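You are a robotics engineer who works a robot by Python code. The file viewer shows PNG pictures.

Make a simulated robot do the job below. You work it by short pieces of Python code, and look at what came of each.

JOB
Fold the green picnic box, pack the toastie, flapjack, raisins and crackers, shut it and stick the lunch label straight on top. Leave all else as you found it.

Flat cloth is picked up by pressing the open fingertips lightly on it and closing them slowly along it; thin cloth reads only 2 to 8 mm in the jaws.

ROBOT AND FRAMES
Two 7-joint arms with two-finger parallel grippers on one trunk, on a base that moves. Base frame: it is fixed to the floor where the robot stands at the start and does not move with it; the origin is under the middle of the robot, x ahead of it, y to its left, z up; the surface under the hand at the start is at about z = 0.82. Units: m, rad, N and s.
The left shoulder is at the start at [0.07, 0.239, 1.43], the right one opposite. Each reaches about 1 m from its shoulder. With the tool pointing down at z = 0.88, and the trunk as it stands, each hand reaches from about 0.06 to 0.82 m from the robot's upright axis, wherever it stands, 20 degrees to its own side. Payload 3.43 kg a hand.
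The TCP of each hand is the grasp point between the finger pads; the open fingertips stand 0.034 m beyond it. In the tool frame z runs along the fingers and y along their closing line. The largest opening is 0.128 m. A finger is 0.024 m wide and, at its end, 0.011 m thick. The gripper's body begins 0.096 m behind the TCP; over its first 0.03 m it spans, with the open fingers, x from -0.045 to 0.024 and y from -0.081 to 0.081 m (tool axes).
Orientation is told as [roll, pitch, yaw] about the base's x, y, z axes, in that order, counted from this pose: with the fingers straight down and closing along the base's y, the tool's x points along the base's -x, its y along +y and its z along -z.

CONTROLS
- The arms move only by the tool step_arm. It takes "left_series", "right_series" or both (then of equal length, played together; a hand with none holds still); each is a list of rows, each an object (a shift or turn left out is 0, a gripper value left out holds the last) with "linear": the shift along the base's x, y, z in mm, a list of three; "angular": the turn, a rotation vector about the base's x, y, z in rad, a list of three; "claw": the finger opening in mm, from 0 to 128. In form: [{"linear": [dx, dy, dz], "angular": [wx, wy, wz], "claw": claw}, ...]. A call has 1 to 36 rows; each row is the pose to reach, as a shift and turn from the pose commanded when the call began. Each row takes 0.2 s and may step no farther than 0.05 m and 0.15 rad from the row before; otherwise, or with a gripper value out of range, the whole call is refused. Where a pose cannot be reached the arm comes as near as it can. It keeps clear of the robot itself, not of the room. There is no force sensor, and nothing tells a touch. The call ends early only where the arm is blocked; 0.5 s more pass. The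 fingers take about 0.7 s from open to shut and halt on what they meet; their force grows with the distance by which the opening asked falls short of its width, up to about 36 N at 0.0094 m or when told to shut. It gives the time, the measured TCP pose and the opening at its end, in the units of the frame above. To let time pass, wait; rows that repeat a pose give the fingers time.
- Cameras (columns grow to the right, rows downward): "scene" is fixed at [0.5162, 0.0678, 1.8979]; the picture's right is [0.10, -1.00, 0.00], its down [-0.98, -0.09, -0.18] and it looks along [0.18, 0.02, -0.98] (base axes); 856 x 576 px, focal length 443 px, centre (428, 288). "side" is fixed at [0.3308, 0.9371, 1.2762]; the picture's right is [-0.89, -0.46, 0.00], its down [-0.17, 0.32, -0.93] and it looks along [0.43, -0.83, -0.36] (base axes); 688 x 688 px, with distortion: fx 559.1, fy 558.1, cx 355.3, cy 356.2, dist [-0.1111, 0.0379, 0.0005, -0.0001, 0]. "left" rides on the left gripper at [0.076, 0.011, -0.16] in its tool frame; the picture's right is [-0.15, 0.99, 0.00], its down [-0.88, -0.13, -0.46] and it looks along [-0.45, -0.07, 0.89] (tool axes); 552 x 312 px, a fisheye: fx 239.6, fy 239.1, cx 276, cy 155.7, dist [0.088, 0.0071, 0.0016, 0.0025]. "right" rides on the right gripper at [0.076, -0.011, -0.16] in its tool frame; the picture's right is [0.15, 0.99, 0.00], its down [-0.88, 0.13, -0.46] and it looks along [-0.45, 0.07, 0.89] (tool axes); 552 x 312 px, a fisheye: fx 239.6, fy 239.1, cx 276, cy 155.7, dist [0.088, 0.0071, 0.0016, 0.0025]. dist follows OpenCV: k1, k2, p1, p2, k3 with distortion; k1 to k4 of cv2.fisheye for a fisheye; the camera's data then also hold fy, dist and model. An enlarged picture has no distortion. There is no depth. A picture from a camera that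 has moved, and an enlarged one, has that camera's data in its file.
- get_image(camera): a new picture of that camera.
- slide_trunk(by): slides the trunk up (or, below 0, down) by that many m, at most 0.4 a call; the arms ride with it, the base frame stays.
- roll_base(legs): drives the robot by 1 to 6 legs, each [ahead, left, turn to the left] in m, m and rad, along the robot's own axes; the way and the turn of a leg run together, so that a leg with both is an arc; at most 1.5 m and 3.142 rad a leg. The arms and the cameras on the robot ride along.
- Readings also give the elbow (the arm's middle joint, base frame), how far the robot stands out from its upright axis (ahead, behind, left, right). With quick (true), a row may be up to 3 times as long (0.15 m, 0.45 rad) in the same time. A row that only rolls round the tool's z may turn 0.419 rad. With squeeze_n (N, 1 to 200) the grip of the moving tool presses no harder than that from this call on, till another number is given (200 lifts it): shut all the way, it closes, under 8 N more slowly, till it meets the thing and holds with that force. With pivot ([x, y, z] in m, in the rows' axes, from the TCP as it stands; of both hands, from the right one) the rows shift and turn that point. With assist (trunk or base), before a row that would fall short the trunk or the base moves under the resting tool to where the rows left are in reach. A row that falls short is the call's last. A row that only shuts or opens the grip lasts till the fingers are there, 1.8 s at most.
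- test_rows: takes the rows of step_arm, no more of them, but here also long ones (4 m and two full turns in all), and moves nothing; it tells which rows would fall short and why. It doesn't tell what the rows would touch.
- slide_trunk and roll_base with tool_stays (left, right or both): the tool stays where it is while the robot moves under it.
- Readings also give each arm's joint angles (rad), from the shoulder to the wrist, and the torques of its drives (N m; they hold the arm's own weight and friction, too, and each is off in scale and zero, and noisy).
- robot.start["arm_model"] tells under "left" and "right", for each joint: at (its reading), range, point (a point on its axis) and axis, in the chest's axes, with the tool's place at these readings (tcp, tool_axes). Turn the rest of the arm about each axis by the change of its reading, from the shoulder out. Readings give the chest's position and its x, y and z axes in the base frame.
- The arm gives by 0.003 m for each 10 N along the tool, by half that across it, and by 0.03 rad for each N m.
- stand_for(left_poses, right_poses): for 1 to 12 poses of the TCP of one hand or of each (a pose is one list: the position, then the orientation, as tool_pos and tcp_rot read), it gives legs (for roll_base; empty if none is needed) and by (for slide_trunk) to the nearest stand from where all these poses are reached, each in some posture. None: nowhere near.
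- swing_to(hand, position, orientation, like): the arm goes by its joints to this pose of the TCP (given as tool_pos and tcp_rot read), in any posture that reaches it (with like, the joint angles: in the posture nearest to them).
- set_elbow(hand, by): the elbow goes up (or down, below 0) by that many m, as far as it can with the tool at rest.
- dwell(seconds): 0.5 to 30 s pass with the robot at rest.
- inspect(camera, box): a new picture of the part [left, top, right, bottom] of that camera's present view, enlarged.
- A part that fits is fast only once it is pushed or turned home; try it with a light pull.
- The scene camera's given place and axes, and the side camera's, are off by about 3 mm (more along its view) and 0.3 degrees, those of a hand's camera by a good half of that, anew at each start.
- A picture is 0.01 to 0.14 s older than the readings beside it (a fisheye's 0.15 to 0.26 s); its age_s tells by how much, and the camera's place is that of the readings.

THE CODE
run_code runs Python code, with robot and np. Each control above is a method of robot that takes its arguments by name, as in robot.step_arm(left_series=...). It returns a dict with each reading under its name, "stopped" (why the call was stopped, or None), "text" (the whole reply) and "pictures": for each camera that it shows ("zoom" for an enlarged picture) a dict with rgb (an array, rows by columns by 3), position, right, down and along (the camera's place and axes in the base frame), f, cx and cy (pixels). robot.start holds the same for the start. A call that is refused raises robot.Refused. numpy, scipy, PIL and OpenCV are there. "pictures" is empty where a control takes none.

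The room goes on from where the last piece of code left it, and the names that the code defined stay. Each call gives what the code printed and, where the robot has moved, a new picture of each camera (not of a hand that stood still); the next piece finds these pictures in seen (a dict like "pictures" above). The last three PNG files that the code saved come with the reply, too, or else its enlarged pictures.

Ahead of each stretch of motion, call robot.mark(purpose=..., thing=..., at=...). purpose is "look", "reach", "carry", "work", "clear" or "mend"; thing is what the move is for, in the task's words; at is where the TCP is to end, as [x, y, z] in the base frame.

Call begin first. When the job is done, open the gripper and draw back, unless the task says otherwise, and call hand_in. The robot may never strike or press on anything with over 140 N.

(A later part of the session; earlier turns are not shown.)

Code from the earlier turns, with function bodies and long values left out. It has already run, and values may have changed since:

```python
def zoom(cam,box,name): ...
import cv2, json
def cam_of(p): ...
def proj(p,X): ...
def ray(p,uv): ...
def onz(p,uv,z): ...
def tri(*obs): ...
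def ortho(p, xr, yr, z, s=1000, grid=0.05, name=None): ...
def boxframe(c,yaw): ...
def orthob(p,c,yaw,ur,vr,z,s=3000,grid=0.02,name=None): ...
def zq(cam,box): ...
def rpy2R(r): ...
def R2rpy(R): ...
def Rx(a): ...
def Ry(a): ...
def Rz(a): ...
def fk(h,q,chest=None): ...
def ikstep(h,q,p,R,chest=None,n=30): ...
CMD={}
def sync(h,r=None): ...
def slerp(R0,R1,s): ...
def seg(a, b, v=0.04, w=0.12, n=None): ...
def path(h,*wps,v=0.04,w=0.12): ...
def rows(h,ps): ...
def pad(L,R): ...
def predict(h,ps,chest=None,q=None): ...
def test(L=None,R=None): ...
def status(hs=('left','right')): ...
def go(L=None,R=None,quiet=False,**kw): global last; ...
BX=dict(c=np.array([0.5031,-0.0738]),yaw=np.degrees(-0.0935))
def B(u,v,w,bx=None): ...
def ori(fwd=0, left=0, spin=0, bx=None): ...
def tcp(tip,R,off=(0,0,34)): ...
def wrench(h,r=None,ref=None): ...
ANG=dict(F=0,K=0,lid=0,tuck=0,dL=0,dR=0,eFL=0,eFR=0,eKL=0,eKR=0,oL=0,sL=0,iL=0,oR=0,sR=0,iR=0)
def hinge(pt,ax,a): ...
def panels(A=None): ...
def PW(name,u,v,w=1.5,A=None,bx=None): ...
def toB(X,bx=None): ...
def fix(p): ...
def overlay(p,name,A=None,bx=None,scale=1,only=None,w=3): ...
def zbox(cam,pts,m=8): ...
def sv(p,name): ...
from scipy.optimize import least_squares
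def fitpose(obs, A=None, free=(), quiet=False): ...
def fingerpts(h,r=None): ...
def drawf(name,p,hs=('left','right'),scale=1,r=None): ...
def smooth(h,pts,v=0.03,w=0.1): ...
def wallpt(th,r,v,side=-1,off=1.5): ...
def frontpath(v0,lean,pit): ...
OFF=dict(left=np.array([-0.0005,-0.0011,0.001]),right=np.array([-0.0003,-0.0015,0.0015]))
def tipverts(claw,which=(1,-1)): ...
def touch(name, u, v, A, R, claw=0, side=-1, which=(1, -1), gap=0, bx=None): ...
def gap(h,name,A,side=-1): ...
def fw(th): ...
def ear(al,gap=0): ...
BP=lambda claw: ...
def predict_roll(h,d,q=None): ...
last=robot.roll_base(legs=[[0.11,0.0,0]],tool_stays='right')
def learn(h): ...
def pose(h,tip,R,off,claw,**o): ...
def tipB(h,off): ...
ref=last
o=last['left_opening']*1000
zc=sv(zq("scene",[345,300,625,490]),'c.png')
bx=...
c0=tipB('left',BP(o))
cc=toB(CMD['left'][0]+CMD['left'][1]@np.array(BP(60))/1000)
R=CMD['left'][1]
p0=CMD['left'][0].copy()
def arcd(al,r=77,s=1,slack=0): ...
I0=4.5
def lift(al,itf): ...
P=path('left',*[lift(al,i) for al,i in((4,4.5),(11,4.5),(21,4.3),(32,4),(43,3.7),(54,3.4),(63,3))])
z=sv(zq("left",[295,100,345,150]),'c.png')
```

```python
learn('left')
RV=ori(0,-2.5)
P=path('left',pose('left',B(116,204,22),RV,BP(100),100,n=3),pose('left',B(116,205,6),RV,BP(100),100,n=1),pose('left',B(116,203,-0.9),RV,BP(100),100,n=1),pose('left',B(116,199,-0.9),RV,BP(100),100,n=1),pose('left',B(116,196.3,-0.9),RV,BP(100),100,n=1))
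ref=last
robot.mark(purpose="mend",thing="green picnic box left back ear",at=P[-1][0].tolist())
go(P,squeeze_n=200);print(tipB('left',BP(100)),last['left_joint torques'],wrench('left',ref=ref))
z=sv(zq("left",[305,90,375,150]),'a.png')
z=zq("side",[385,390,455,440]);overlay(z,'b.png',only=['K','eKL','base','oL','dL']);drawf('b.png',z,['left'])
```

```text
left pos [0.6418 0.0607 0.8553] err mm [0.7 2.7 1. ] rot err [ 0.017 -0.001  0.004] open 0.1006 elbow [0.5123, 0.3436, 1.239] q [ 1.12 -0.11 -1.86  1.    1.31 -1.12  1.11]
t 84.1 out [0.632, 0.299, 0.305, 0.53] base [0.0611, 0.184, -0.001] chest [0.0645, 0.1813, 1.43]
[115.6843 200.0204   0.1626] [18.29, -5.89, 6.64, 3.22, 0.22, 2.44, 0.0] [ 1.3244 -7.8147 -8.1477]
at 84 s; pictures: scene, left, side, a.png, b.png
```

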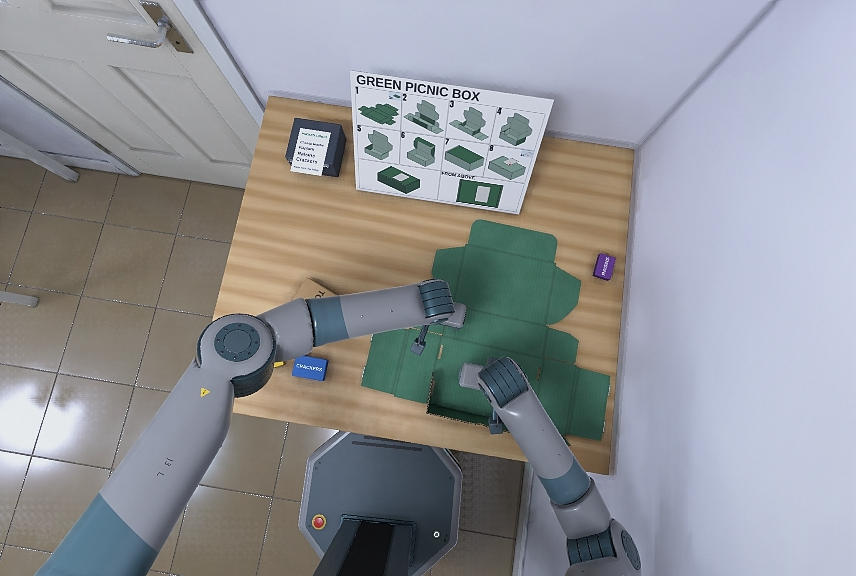

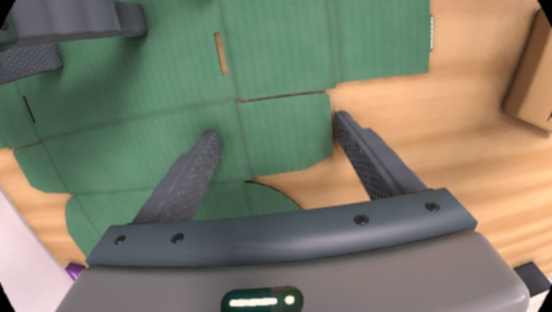

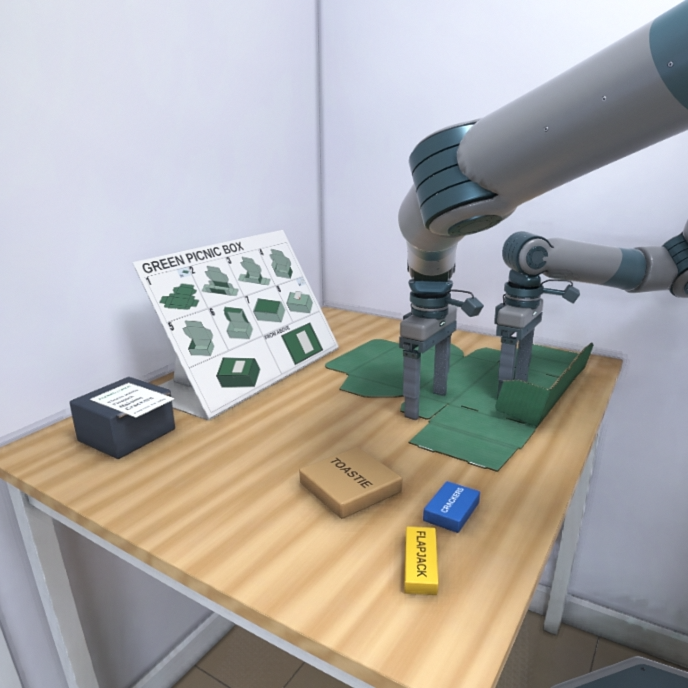

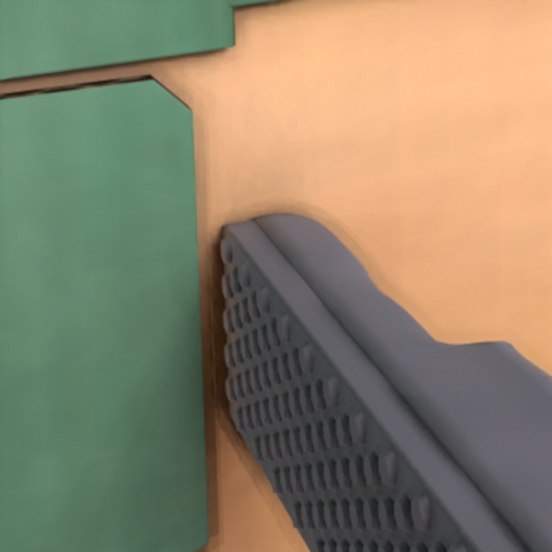

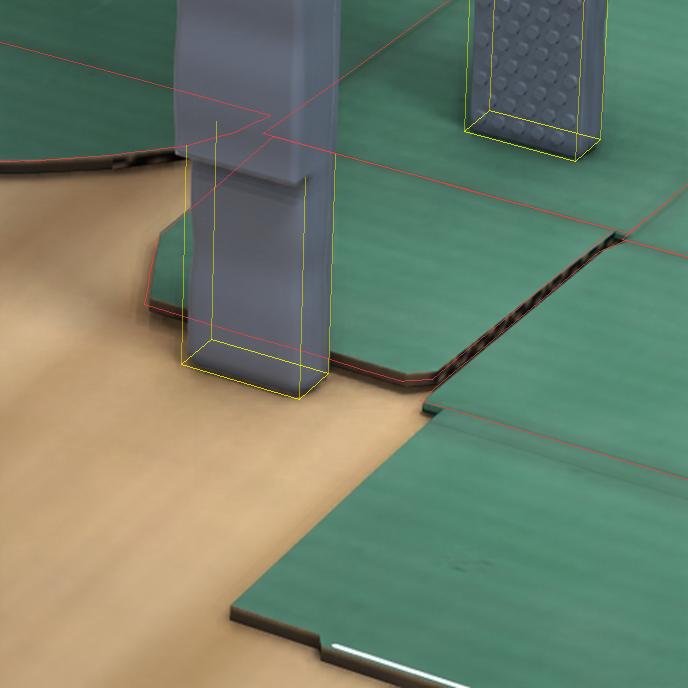

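```python
P=path('left',(CMD['left'][0]+[0,0,0.0009],None,92,dict(n=1)))
go(P);o=last['left_opening']*1000;print(tipB('left',BP(o)),last['left_joint torques'],wrench('left',ref=ref));status(['right'])
z=sv(zq("left",[305,90,375,150]),'a.png')
z=zq("side",[385,390,455,440]);overlay(z,'b.png',only=['K','eKL','base','oL','dL']);drawf('b.png',z,['left'])
```

```text
left pos [0.6433 0.0586 0.8561] err mm [2.2 0.6 0.9] rot err [ 0.014 -0.003  0.002] open 0.0925 elbow [0.5086, 0.343, 1.2372] q [ 1.12 -0.11 -1.86  1.    1.31 -1.12  1.11]
t 84.7 out [0.632, 0.299, 0.305, 0.53] base [0.0611, 0.184, -0.001] chest [0.065, 0.1814, 1.4299]
[117.606  194.299    0.9733] [18.65, -5.66, 7.5, 3.43, 0.36, 2.22, 0.03] [ 0.5227 -7.0408 -6.0665]
right pos [ 0.5105 -0.0692  0.8564] err mm [ 1.  -2.9  3.4] rot err [-0.001 -0.004 -0.004] open 0.0893 elbow [0.2345, -0.2639, 1.0658] q [ 0.21  0.54 -0.59  1.89  0.57 -1.73  0.77]
t 84.7 out [0.632, 0.299, 0.305, 0.53] base [0.0611, 0.184, -0.001] chest [0.065, 0.1814, 1.4299]
at 85 s; pictures: scene, left, side, a.png, b.png
```

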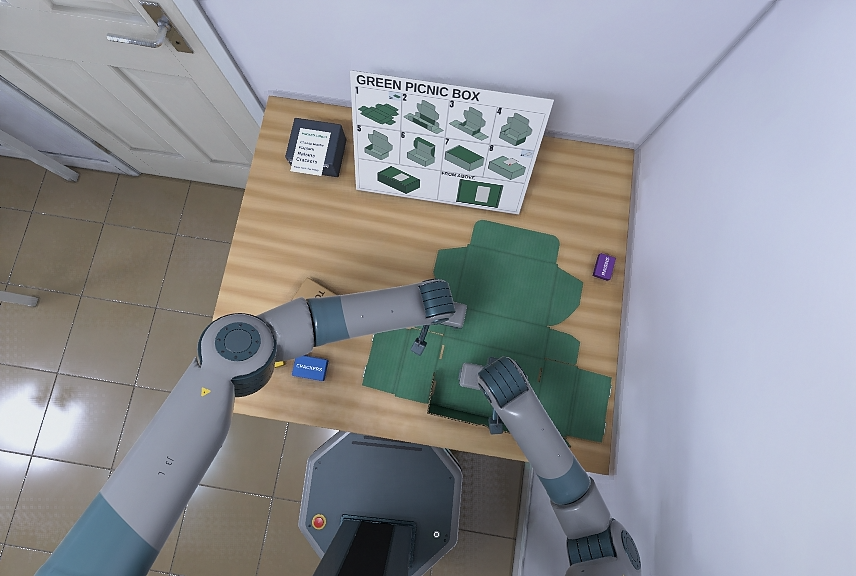

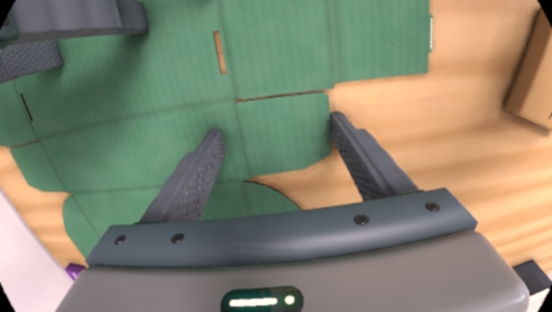

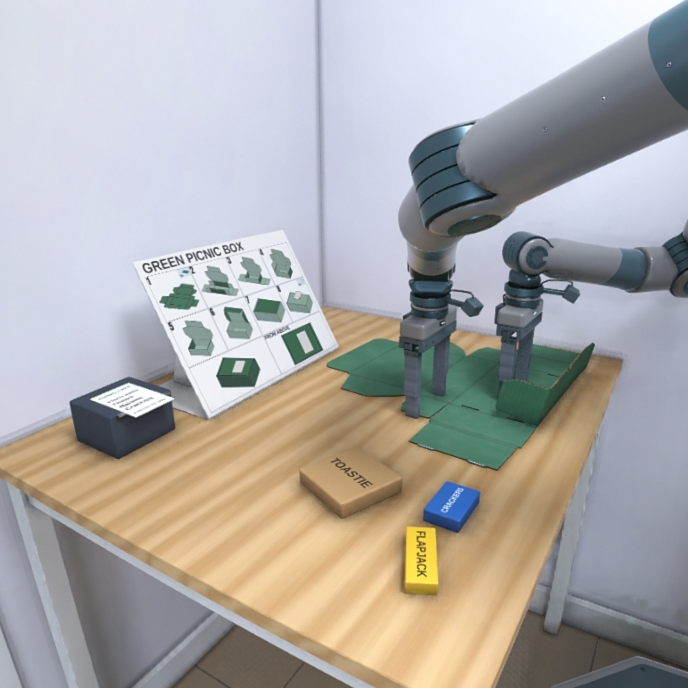

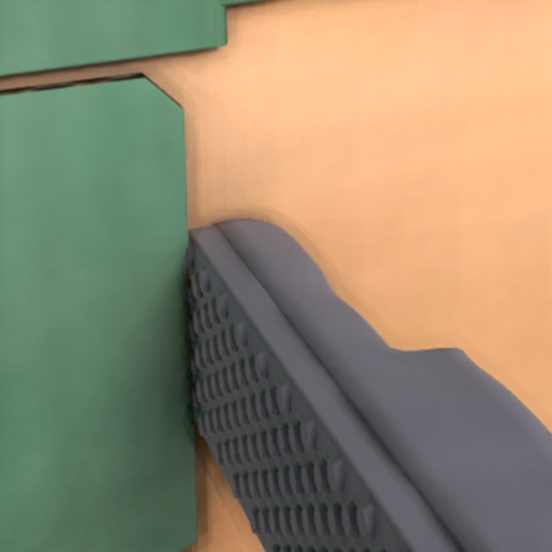

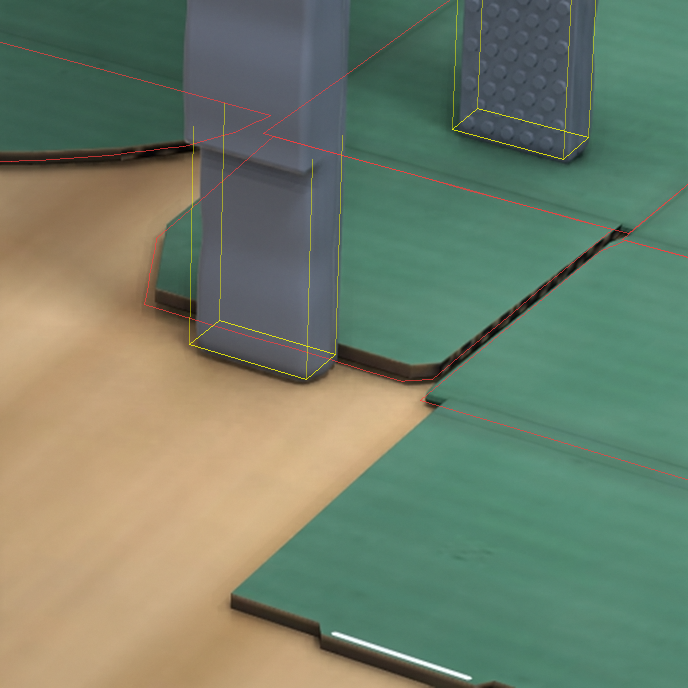

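```python
P=path('right',(CMD['right'][0]+[0,0,-0.005],None,90,dict(n=1)))
robot.mark(purpose="work",thing="green picnic box",at=P[-1][0].tolist())
r0=last;go(R=P);print(wrench('right',ref=r0))
R=CMD['left'][1];p0=CMD['left'][0].copy()
def lift(al,itf,c): return (p0+arcd(al,slack=-itf),R,c,dict(n=1))
P=path('left',*[lift(al,i,78) for al,i in((0.3,0),(3,0),(10,0),(20,0),(31,0),(42,0),(52,0),(61,0))])
robot.mark(purpose="mend",thing="green picnic box left back ear",at=P[-1][0].tolist())
go(P,squeeze_n=4)
z=zq("side",[360,330,480,450]);overlay(z,'a.png',dict(eKL=61),only=['K','eKL','base'])
```

```text
right pos [ 0.5104 -0.0692  0.8563] err mm [ 0.9 -2.9  8.3] rot err [-0.001 -0.003 -0.003] open 0.0893 elbow [0.2345, -0.2645, 1.0673] q [ 0.21  0.54 -0.59  1.89  0.57 -1.73  0.77]
t 85.2 out [0.631, 0.299, 0.305, 0.53] base [0.0611, 0.1839, -0.003] chest [0.0641, 0.1809, 1.4296]
[  2.1926   0.5059 -15.517 ]
left pos [0.6365 0.0174 0.9226] err mm [ 0.2 -1.3  0.1] rot err [ 0.002 -0.001 -0.001] open 0.079 elbow [0.5179, 0.324, 1.2772] q [ 1.21 -0.16 -1.81  1.06  1.35 -1.2   1.17]
t 93.5 out [0.626, 0.299, 0.307, 0.53] base [0.0611, 0.1839, -0.003] chest [0.063, 0.181, 1.4303]
at 94 s; pictures: scene, left, side, a.png
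```

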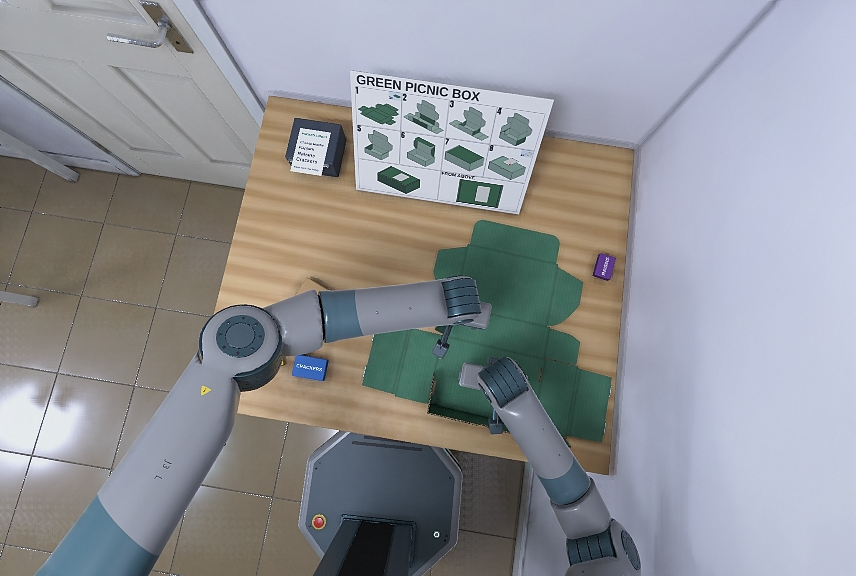

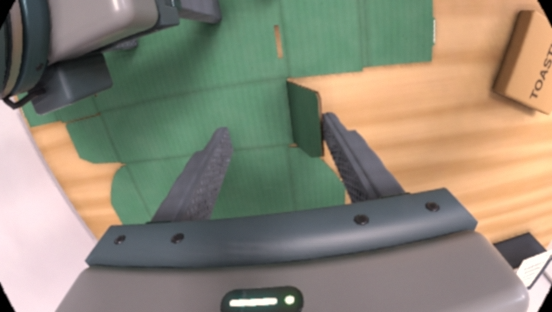

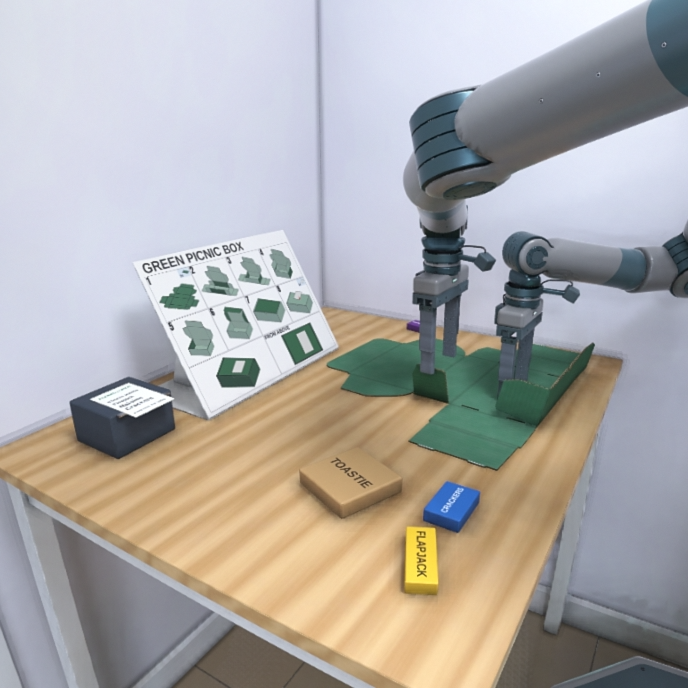

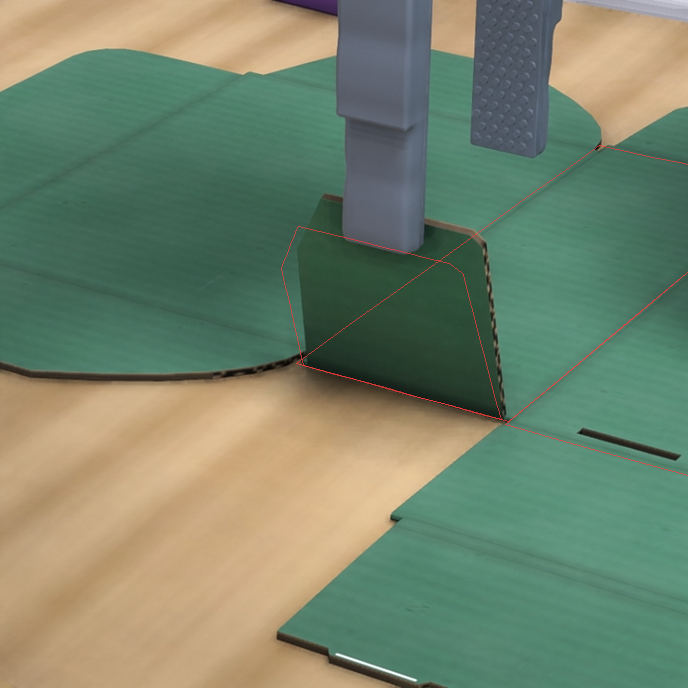

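```python
zc=sv(zq("scene",[345,300,625,490]),'c.png')
def autofit(p,A=None,names=('iL','oL','iR','oR','tuck','dL','dR','eKR'),bx=None,free=(),quiet=False):
    # fit the blank's pose to green/wood edges in a picture
    p=fix(p);im=cv2.GaussianBlur(p['rgb'].astype(np.float32),(0,0),0.8)
    g=(im[...,1]-im[...,0])/(im.sum(2)+1)
    bx=dict(bx or BX);A={**ANG,**(A or {})};_,G=panels(A)
    for it in range(3):
        obs=[]
        for n in names:
            poly=np.array(G[n],float)
            for a,b in zip(poly,np.roll(poly,-1,0)):
                L=np.linalg.norm(b-a)
                if L<20: continue
                t=(b-a)/L;nr=np.array([t[1],-t[0]])
                if (a-poly.mean(0))@nr<0:nr=-nr
                for s in np.arange(6,L-5,8):
                    c=a+t*s;ds=np.arange(-7,7.01,.25)
                    uv=proj(p,np.array([PW(n,*(c+nr*d),3,A,bx) for d in(-7,7)]));uv=np.linspace(uv[0],uv[1],len(ds)).astype(np.float32)
                    if uv.min()<1 or uv[:,0].max()>g.shape[1]-2 or uv[:,1].max()>g.shape[0]-2: continue
                    pr=cv2.remap(g,uv[None,:,0],uv[None,:,1],cv2.INTER_LINEAR)[0]
                    hi,lo=pr[:6].mean(),pr[-6:].mean()
                    if hi<0.07 or lo>-0.04: continue
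                    k=np.argmax(pr<(hi+lo)/2);obs.append((n,c,nr,PW(n,*(c+nr*ds[k]),3,A,bx)))
        def res(x):
            b2=dict(c=x[:2],yaw=x[2]*100);r=[]
            for n,c,nr,X in obs:
                X0=PW(n,*c,3,A,b2);N=PW(n,*(c+nr*1000),3,A,b2)-X0;r.append((X-X0)@N*1000)
            return np.array(r)
        s=least_squares(res,np.r_[bx['c'],bx['yaw']/100],loss='soft_l1',f_scale=0.5);bx=dict(c=s.x[:2],yaw=s.x[2]*100)
        if it==1 and np.std(s.fun)<0.8:break
    if not quiet:print(bx,len(obs),'rms %.2f'%np.std(s.fun))
    return bx
zf=zq("scene",[345,205,625,490]);bx=autofit(zf);BX.update(bx)
overlay(zf,'a.png',dict(eKL=70))
print(gap('left','eKL',dict(eKL=70)),tipB('left',BP(79)))
```

```text
{'c': array([ 0.5072, -0.0767]), 'yaw': np.float64(-7.55881365335149)} 137 rms 0.37
(np.float64(-87.1), array([106.8, 169.4,  84.6])) [115.4446 148.3449  67.2095]
at 94 s; pictures: c.png, a.png
```

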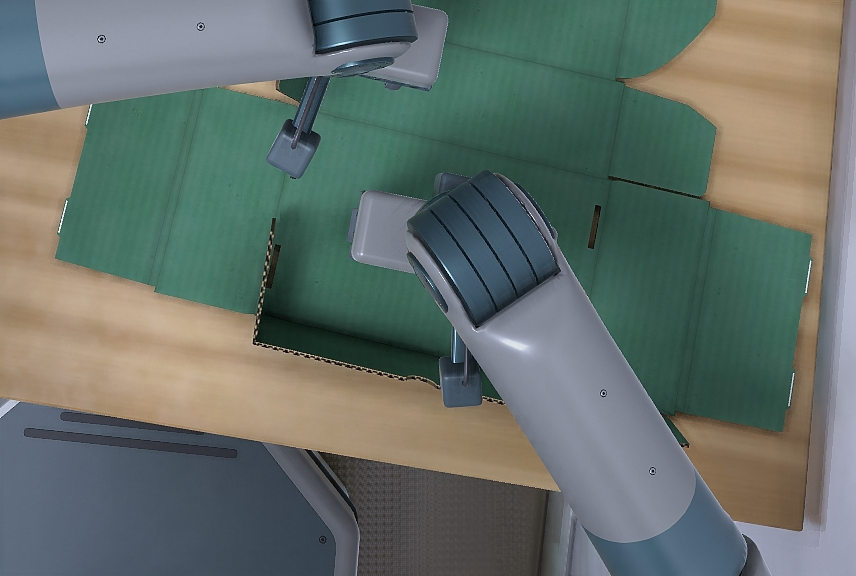

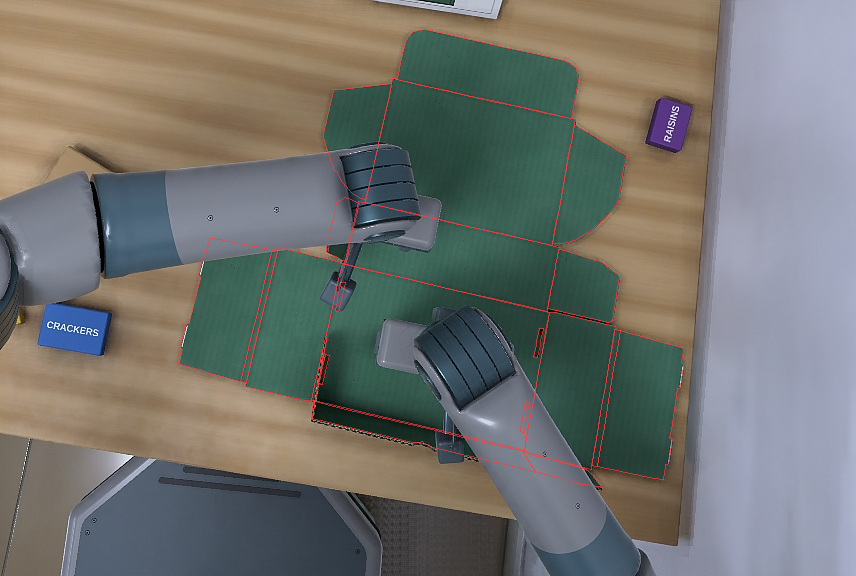

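```python
learn('left')
def kear(al,d=62,gap=0,c=79):
    R=ori(0,-2.5-np.clip((al-70)/65,0,1)*30)
    return (touch('eKL',115,123.2+d,dict(eKL=al),R,claw=c,which=(1,),gap=gap)-OFF['left'],R,c,dict(n=1))
P=path('left',kear(80,69),kear(93,66),kear(106,64),kear(119,62),kear(131),kear(142),kear(152))
test(P)
for p,R,c in P: print(toB(p+R@np.array(BP(c))/1000).round(0))
robot.mark(purpose="work",thing="green picnic box left back ear",at=P[-1][0].tolist())
go(P,squeeze_n=200)
z=zq("side",[360,330,480,450]);overlay(z,'a.png',dict(eKL=152),only=['K','eKL','base'])
overlay(robot.get_image(camera='left')['pictures']['left'],'b.png',dict(eKL=152),scale=2)
```

```text
n rows 7 every row is in reach
left pred q [ 1.02 -0.04 -1.61  1.04  1.48 -0.83  0.84] err 0.0000 elbow end [0.4918 0.3671 1.2095] y range 0.334 0.382
[115. 138.  66.]
[115. 122.  66.]
[115. 107.  64.]
[115.  93.  58.]
[115.  81.  52.]
[115.  72.  44.]
[115.  66.  35.]
left pos [ 0.6294 -0.0425  0.905 ] err mm [ 1.9 -0.9  0.2] rot err [ 0.003  0.001 -0.002] open 0.0791 elbow [0.4957, 0.372, 1.2102] q [ 1.03 -0.04 -1.63  1.07  1.47 -0.83  0.87]
t 95.4 out [0.643, 0.299, 0.301, 0.53] base [0.0611, 0.1839, -0.001] chest [0.063, 0.1811, 1.4305]
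at 95 s; pictures: scene, left, side, a.png, b.png
```

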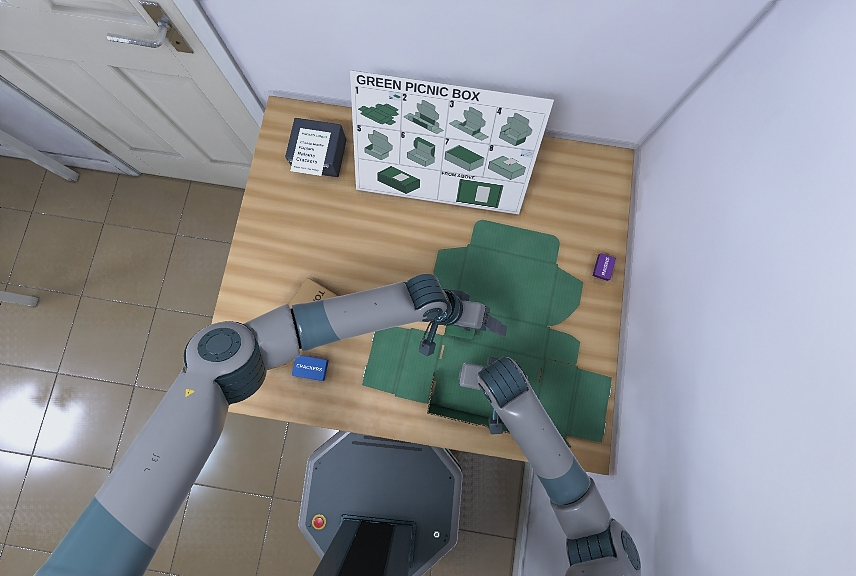

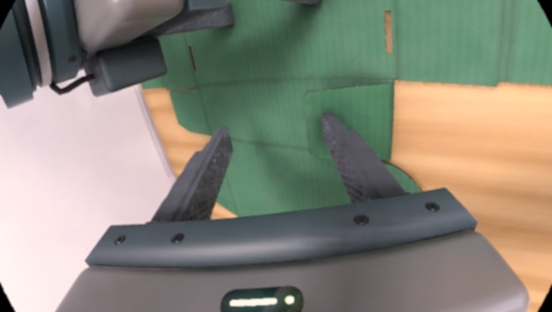

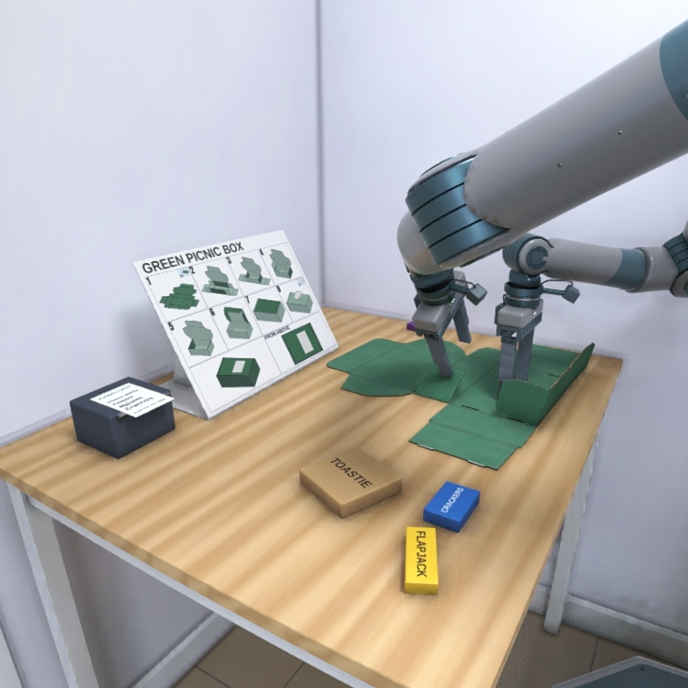

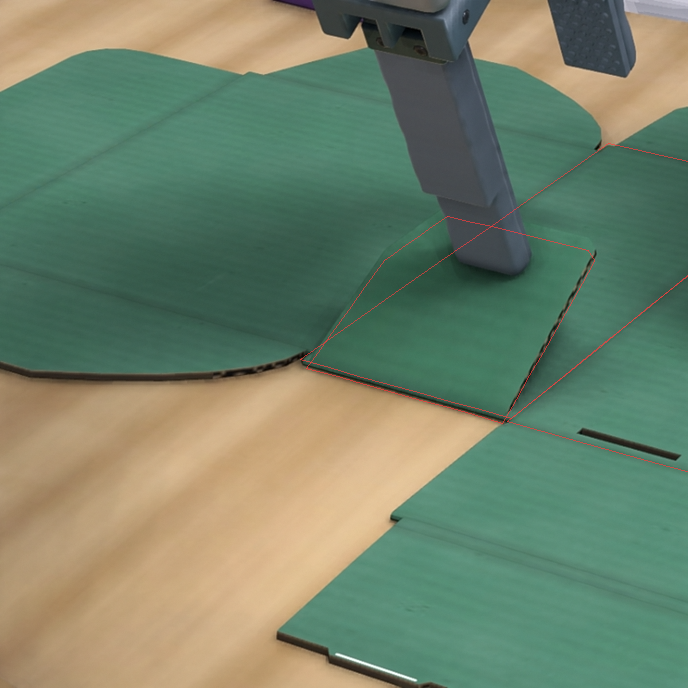

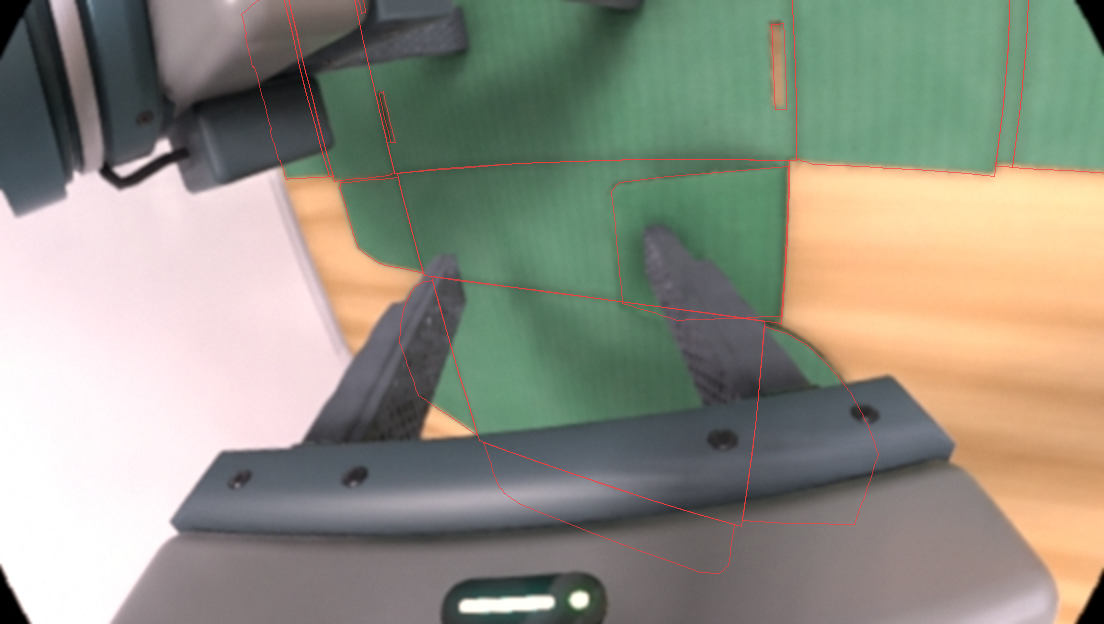

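```python
last=robot.dwell(seconds=6)
R30=ori(0,-30);RV=ori(0,-3)
def kb(al,d): 
    return (touch('eKL',115,123.2+d,dict(eKL=al),R30,claw=79,which=(1,))-OFF['left'],R30,79,dict(n=1))
P=path('left',kb(138,63),kb(120,63),kb(100,64),pose('left',B(115,150,68),R30,BP(85),85,n=1),pose('left',B(110,190,72),R30,BP(90),90,n=1),pose('left',B(80,240,62),ori(0,-21),BP(100),100,n=2),pose('left',B(25,282,30),ori(0,-9),BP(110),110,n=2),pose('left',B(2,293,7),RV,BP(110),110,n=1))
test(P)
for p,R,c in P: print(toB(p+R@np.array(BP(c))/1000).round(0),toB(p+R@np.array([0,-c/2-11,34])/1000).round(0))
robot.mark(purpose="reach",thing="green picnic box left side wall",at=P[-1][0].tolist())
go(P);learn('left');print(tipB('left',BP(110)))
z=zq("side",[380,330,600,490]);overlay(z,'a.png',dict(eKL=88),only=['K','eKL','base','F','eFL'])
zc=zq("scene",[395,290,505,430]);overlay(zc,'b.png',dict(eKL=88),only=['K','eKL','base','F','eFL'],w=1.5)
```

```text
n rows 10 every row is in reach
left pred q [ 1.12  0.22 -1.91  1.59  1.1  -1.13  1.41] err 0.0000 elbow end [0.5068 0.4802 1.2393] y range 0.371 0.502
[115.  75.  48.] [115.  -3.  93.]
[115.  92.  59.] [115.  14. 104.]
[115. 113.  66.] [115.  36. 111.]
[115. 151.  68.] [115.  68. 116.]
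[110. 191.  72.] [110. 104. 122.]
[ 95. 216.  67.] [ 95. 121. 112.]
[ 80. 241.  62.] [ 80. 138. 102.]
[ 52. 262.  45.] [ 52. 150.  75.]
[ 25. 283.  30.] [ 25. 164.  49.]
[  2. 294.   7.] [  2. 173.  13.]
left pos [0.5413 0.1625 0.8642] err mm [0.8 0.4 0.7] rot err [-0.003 -0.003  0.002] open 0.1101 elbow [0.5121, 0.4795, 1.2377] q [ 1.12  0.22 -1.9   1.62  1.08 -1.14  1.44]
t 104.0 out [0.548, 0.299, 0.376, 0.529] base [0.0611, 0.1839, -0.001] chest [0.0649, 0.1826, 1.4299]
[  2.3359 294.6373   7.4281]
at 104 s; pictures: scene, left, side, a.png, b.png
```

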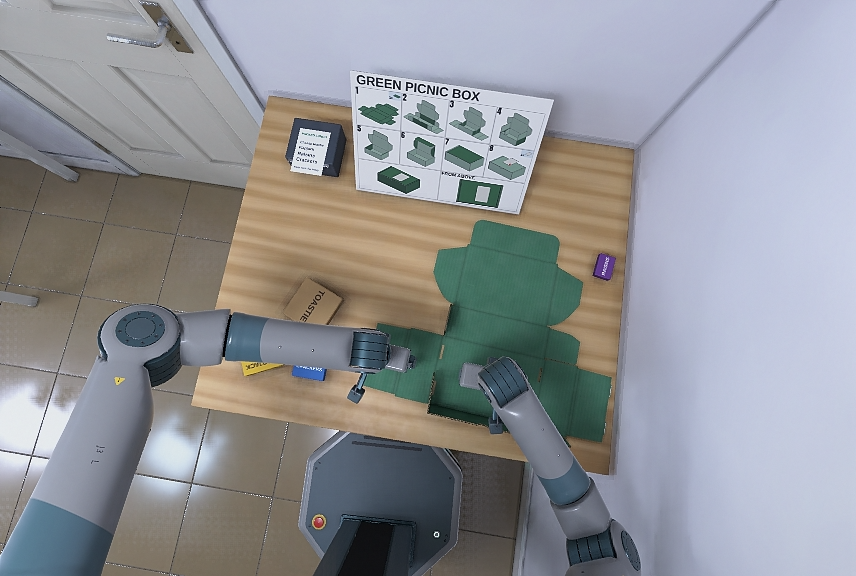

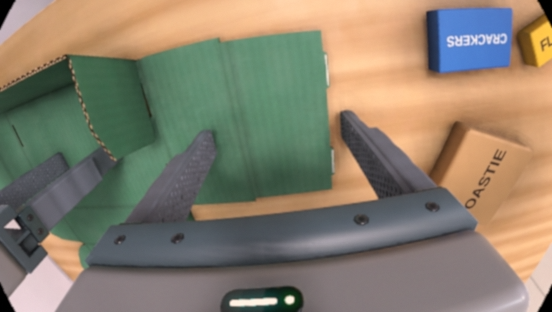

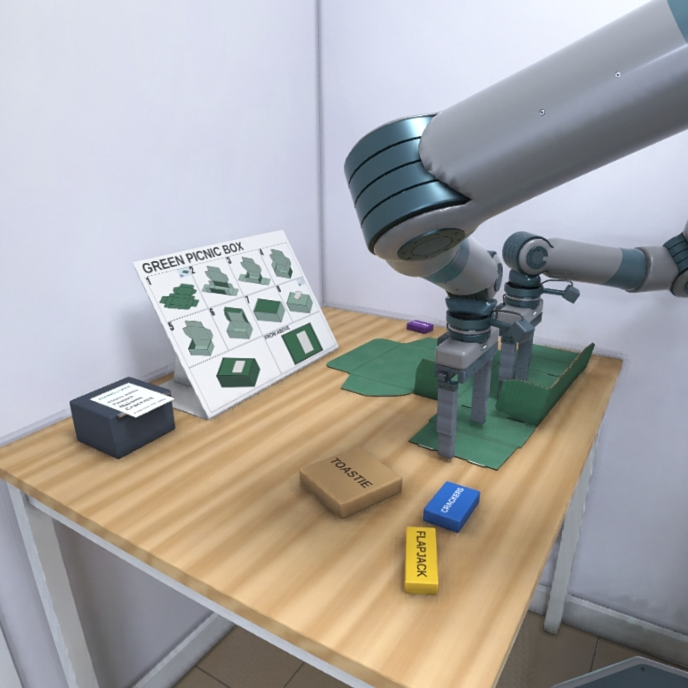

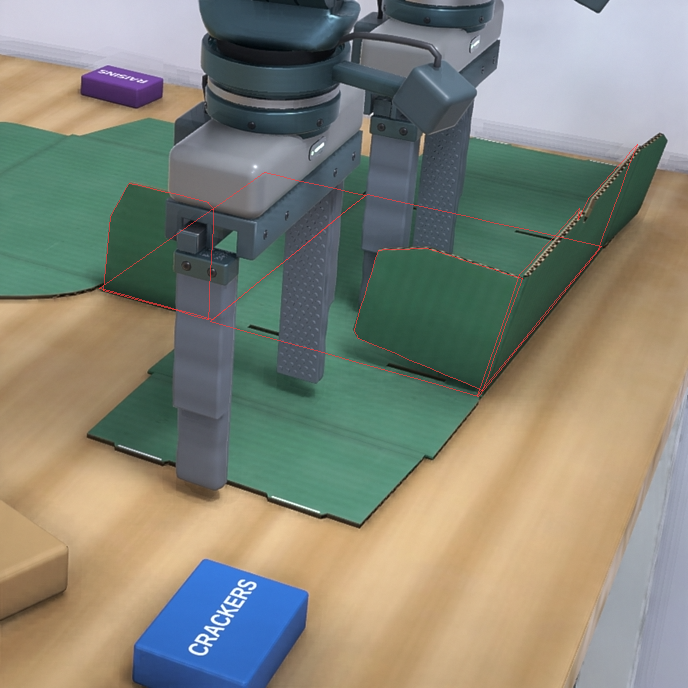

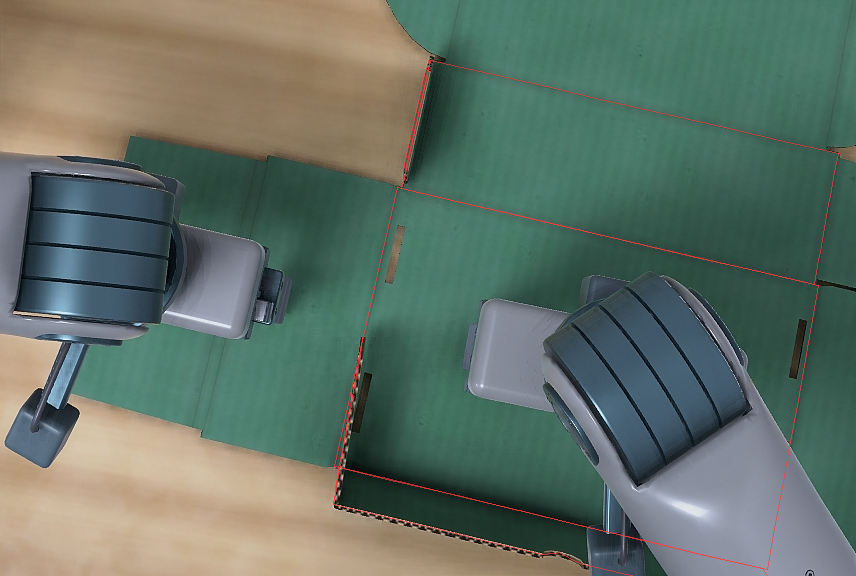

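```python
ANG.update(eKL=88,eFL=87.5,F=79.7)
ref=last
P=path('left',pose('left',B(1,290,-0.2),RV,BP(110),110,n=2))
robot.mark(purpose="reach",thing="green picnic box left side wall",at=P[-1][0].tolist())
go(P);print(tipB('left',BP(110)),wrench('left',ref=ref))
P=path('left',(CMD['left'][0],None,86))
go(P,squeeze_n=4);o=last['left_opening']*1000;print(tipB('left',BP(o)),wrench('left',ref=ref))
z=sv(zq("left",[305,90,375,150]),'a.png')
z=zq("side",[410,425,480,475]);overlay(z,'b.png');drawf('b.png',z,['left'])
```

```text
left pos [0.5381 0.1578 0.8576] err mm [-0.5  0.2  1.8] rot err [-0.003 -0.001  0.002] open 0.1098 elbow [0.5056, 0.4748, 1.2321] q [ 1.11  0.21 -1.9   1.6   1.08 -1.14  1.44]
t 105.0 out [0.546, 0.299, 0.37, 0.529] base [0.0611, 0.1839, -0.003] chest [0.0648, 0.1826, 1.4299]
[ -0.292  289.5571   0.828 ] [-1.1905  2.1056  0.4789]
left pos [0.5386 0.1608 0.8563] err mm [0.  3.2 0.5] rot err [ 0.008 -0.003  0.005] open 0.0936 elbow [0.5056, 0.4748, 1.2321] q [ 1.11  0.21 -1.91  1.6   1.08 -1.15  1.44]
t 110.1 out [0.546, 0.299, 0.371, 0.529] base [0.0611, 0.1839, -0.003] chest [0.0641, 0.1825, 1.4318]
[ -0.2766 284.808    0.4744] [-0.9947 -5.7458  0.8827]
at 111 s; pictures: scene, left, side, a.png, b.png
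```

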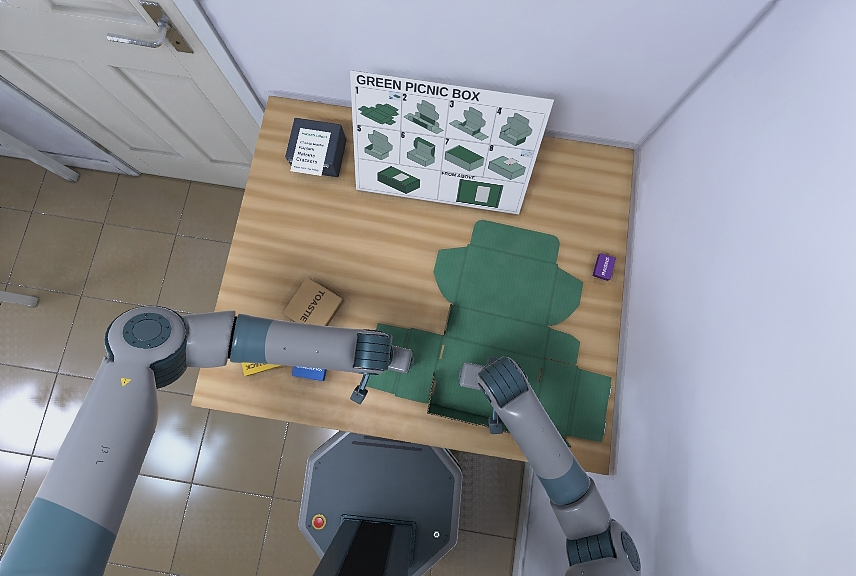

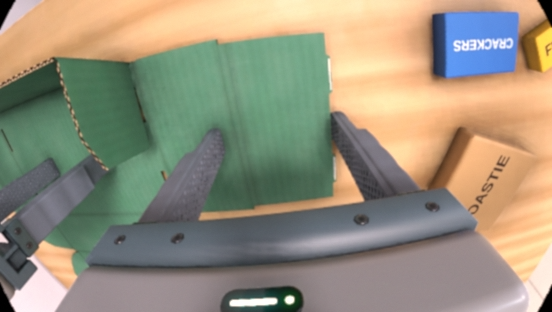

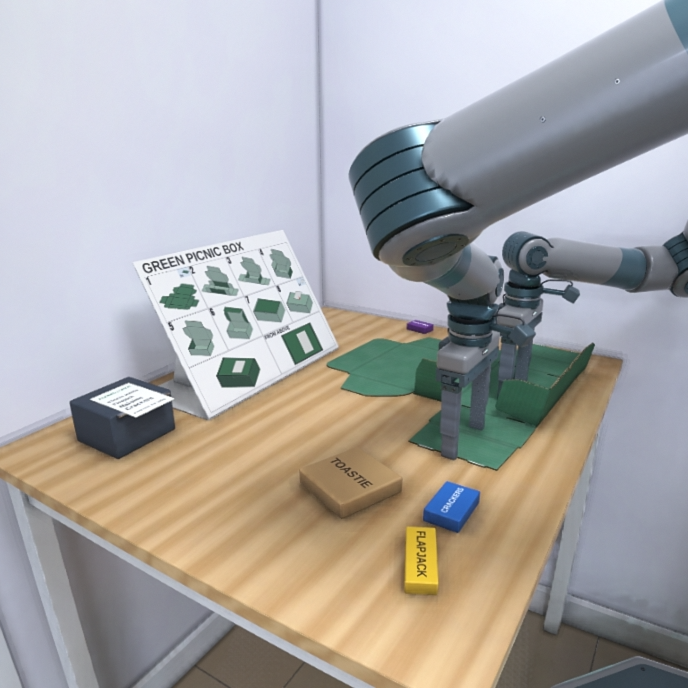

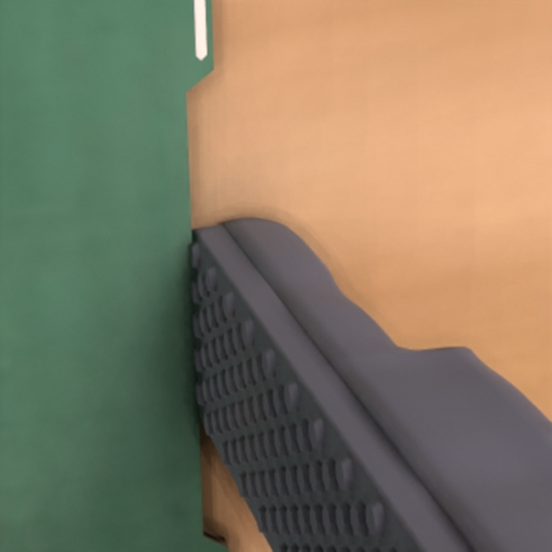

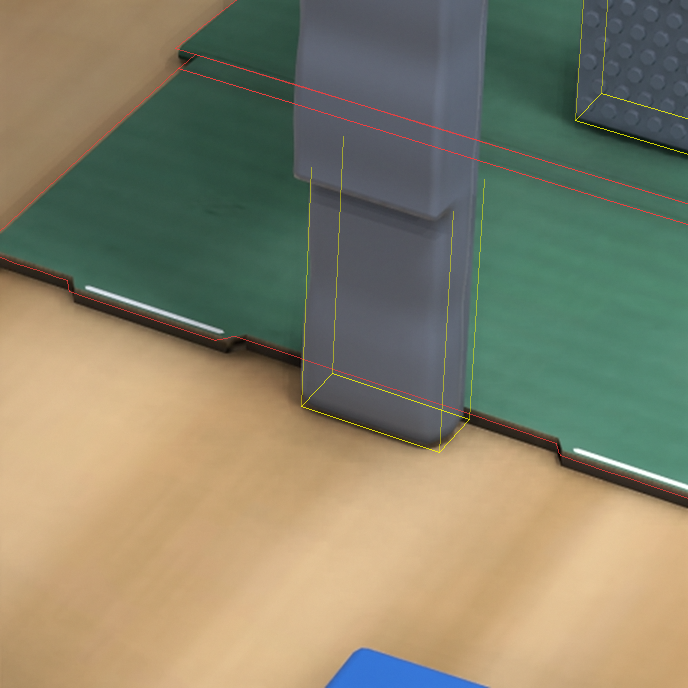

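```python
R=CMD['left'][1];p0=CMD['left'][0].copy()
def lift(al,c): return (p0+arcd(al,r=79.3),R,c,dict(n=1))
P=path('left',*[lift(al,82) for al in(3,10,20,31,42,52,60)])
test(P)
robot.mark(purpose="work",thing="green picnic box left inner wall",at=P[-1][0].tolist())
go(P,squeeze_n=5);o=last['left_opening']*1000;print(tipB('left',BP(o)))
z=zq("side",[380,330,560,490]);overlay(z,'a.png',dict(sL=30,iL=30),only=['oL','sL','iL'])
overlay(robot.get_image(camera='left')['pictures']['left'],'b.png',dict(sL=30,iL=30),scale=2,only=['oL','sL','iL'])
```

```text
n rows 7 every row is in reach
left pred q [ 1.19  0.15 -1.85  1.66  1.15 -1.24  1.49] err 0.0001 elbow end [0.5232 0.4517 1.2656] y range 0.452 0.477
left pos [0.5342 0.1156 0.9245] err mm [ 0.8 -2.7  0.1] rot err [ 0.001 -0.002 -0.001] open 0.0836 elbow [0.5283, 0.4526, 1.2609] q [ 1.19  0.14 -1.85  1.67  1.15 -1.25  1.51]
t 115.6 out [0.554, 0.299, 0.335, 0.529] base [0.0611, 0.1838, -0.003] chest [0.0635, 0.1804, 1.4309]
[  1.5734 234.1753  68.6134]
at 116 s; pictures: scene, left, side, a.png, b.png
```

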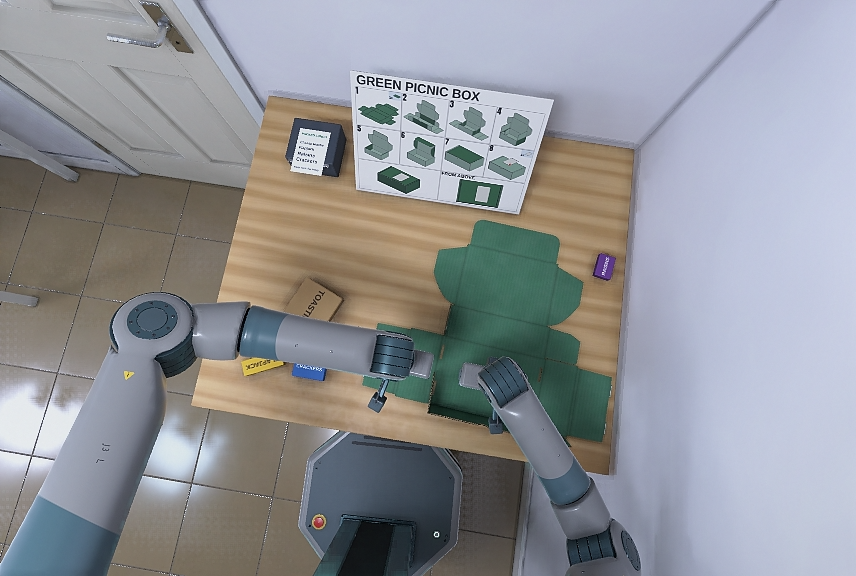

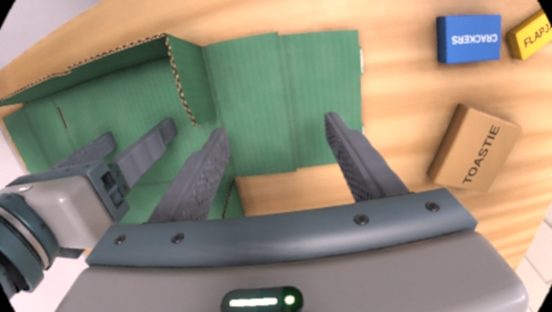

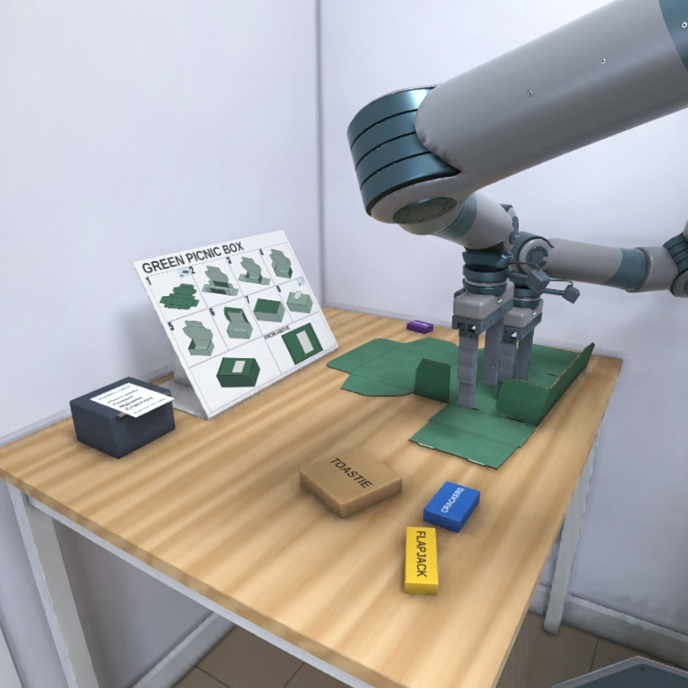

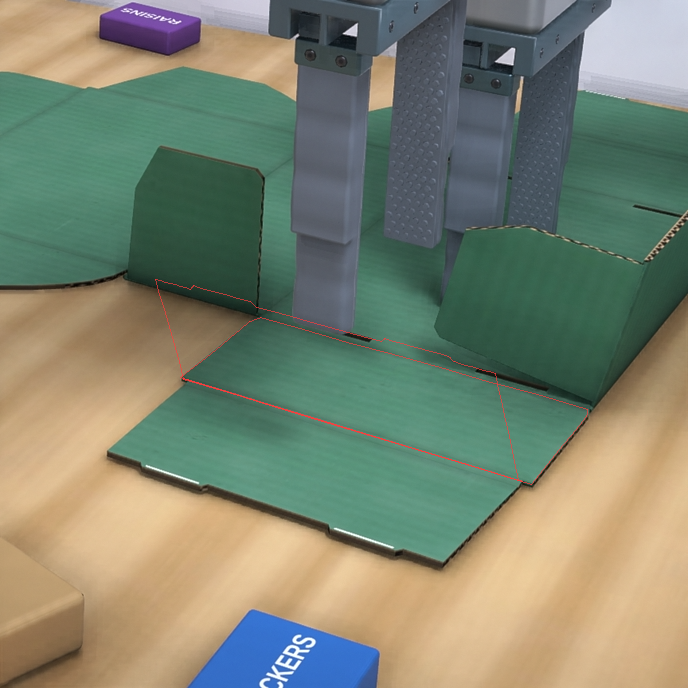

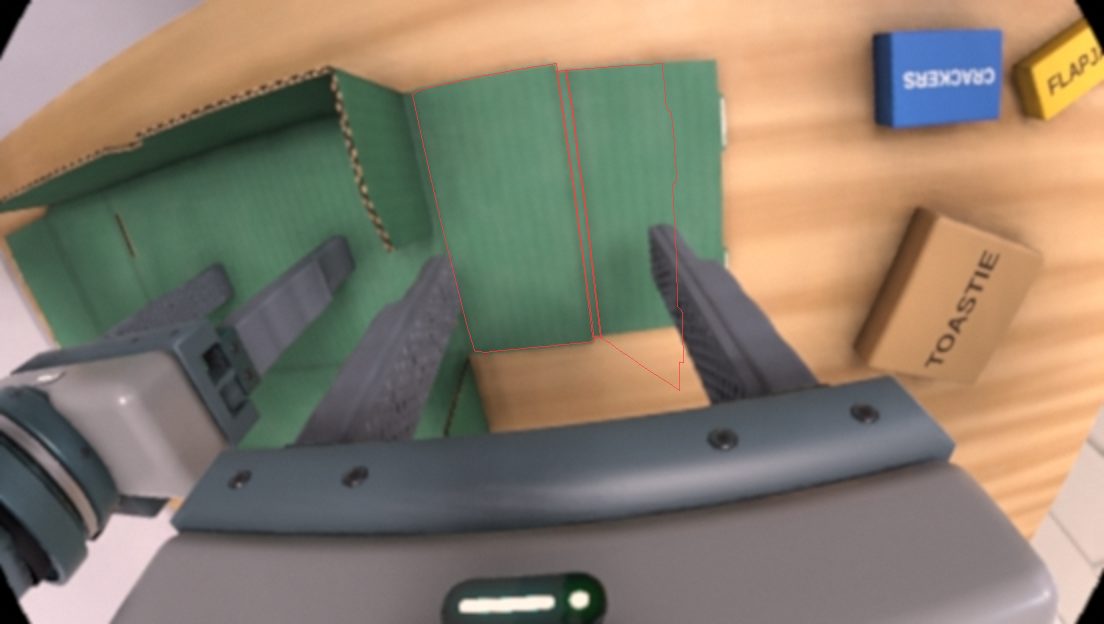

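```python
z=zq("side",[405,415,505,480]);overlay(z,'a.png',only=['oL','sL','iL']);sv(z,'b.png')
```

```text
at 116 s; pictures: a.png, b.png
```

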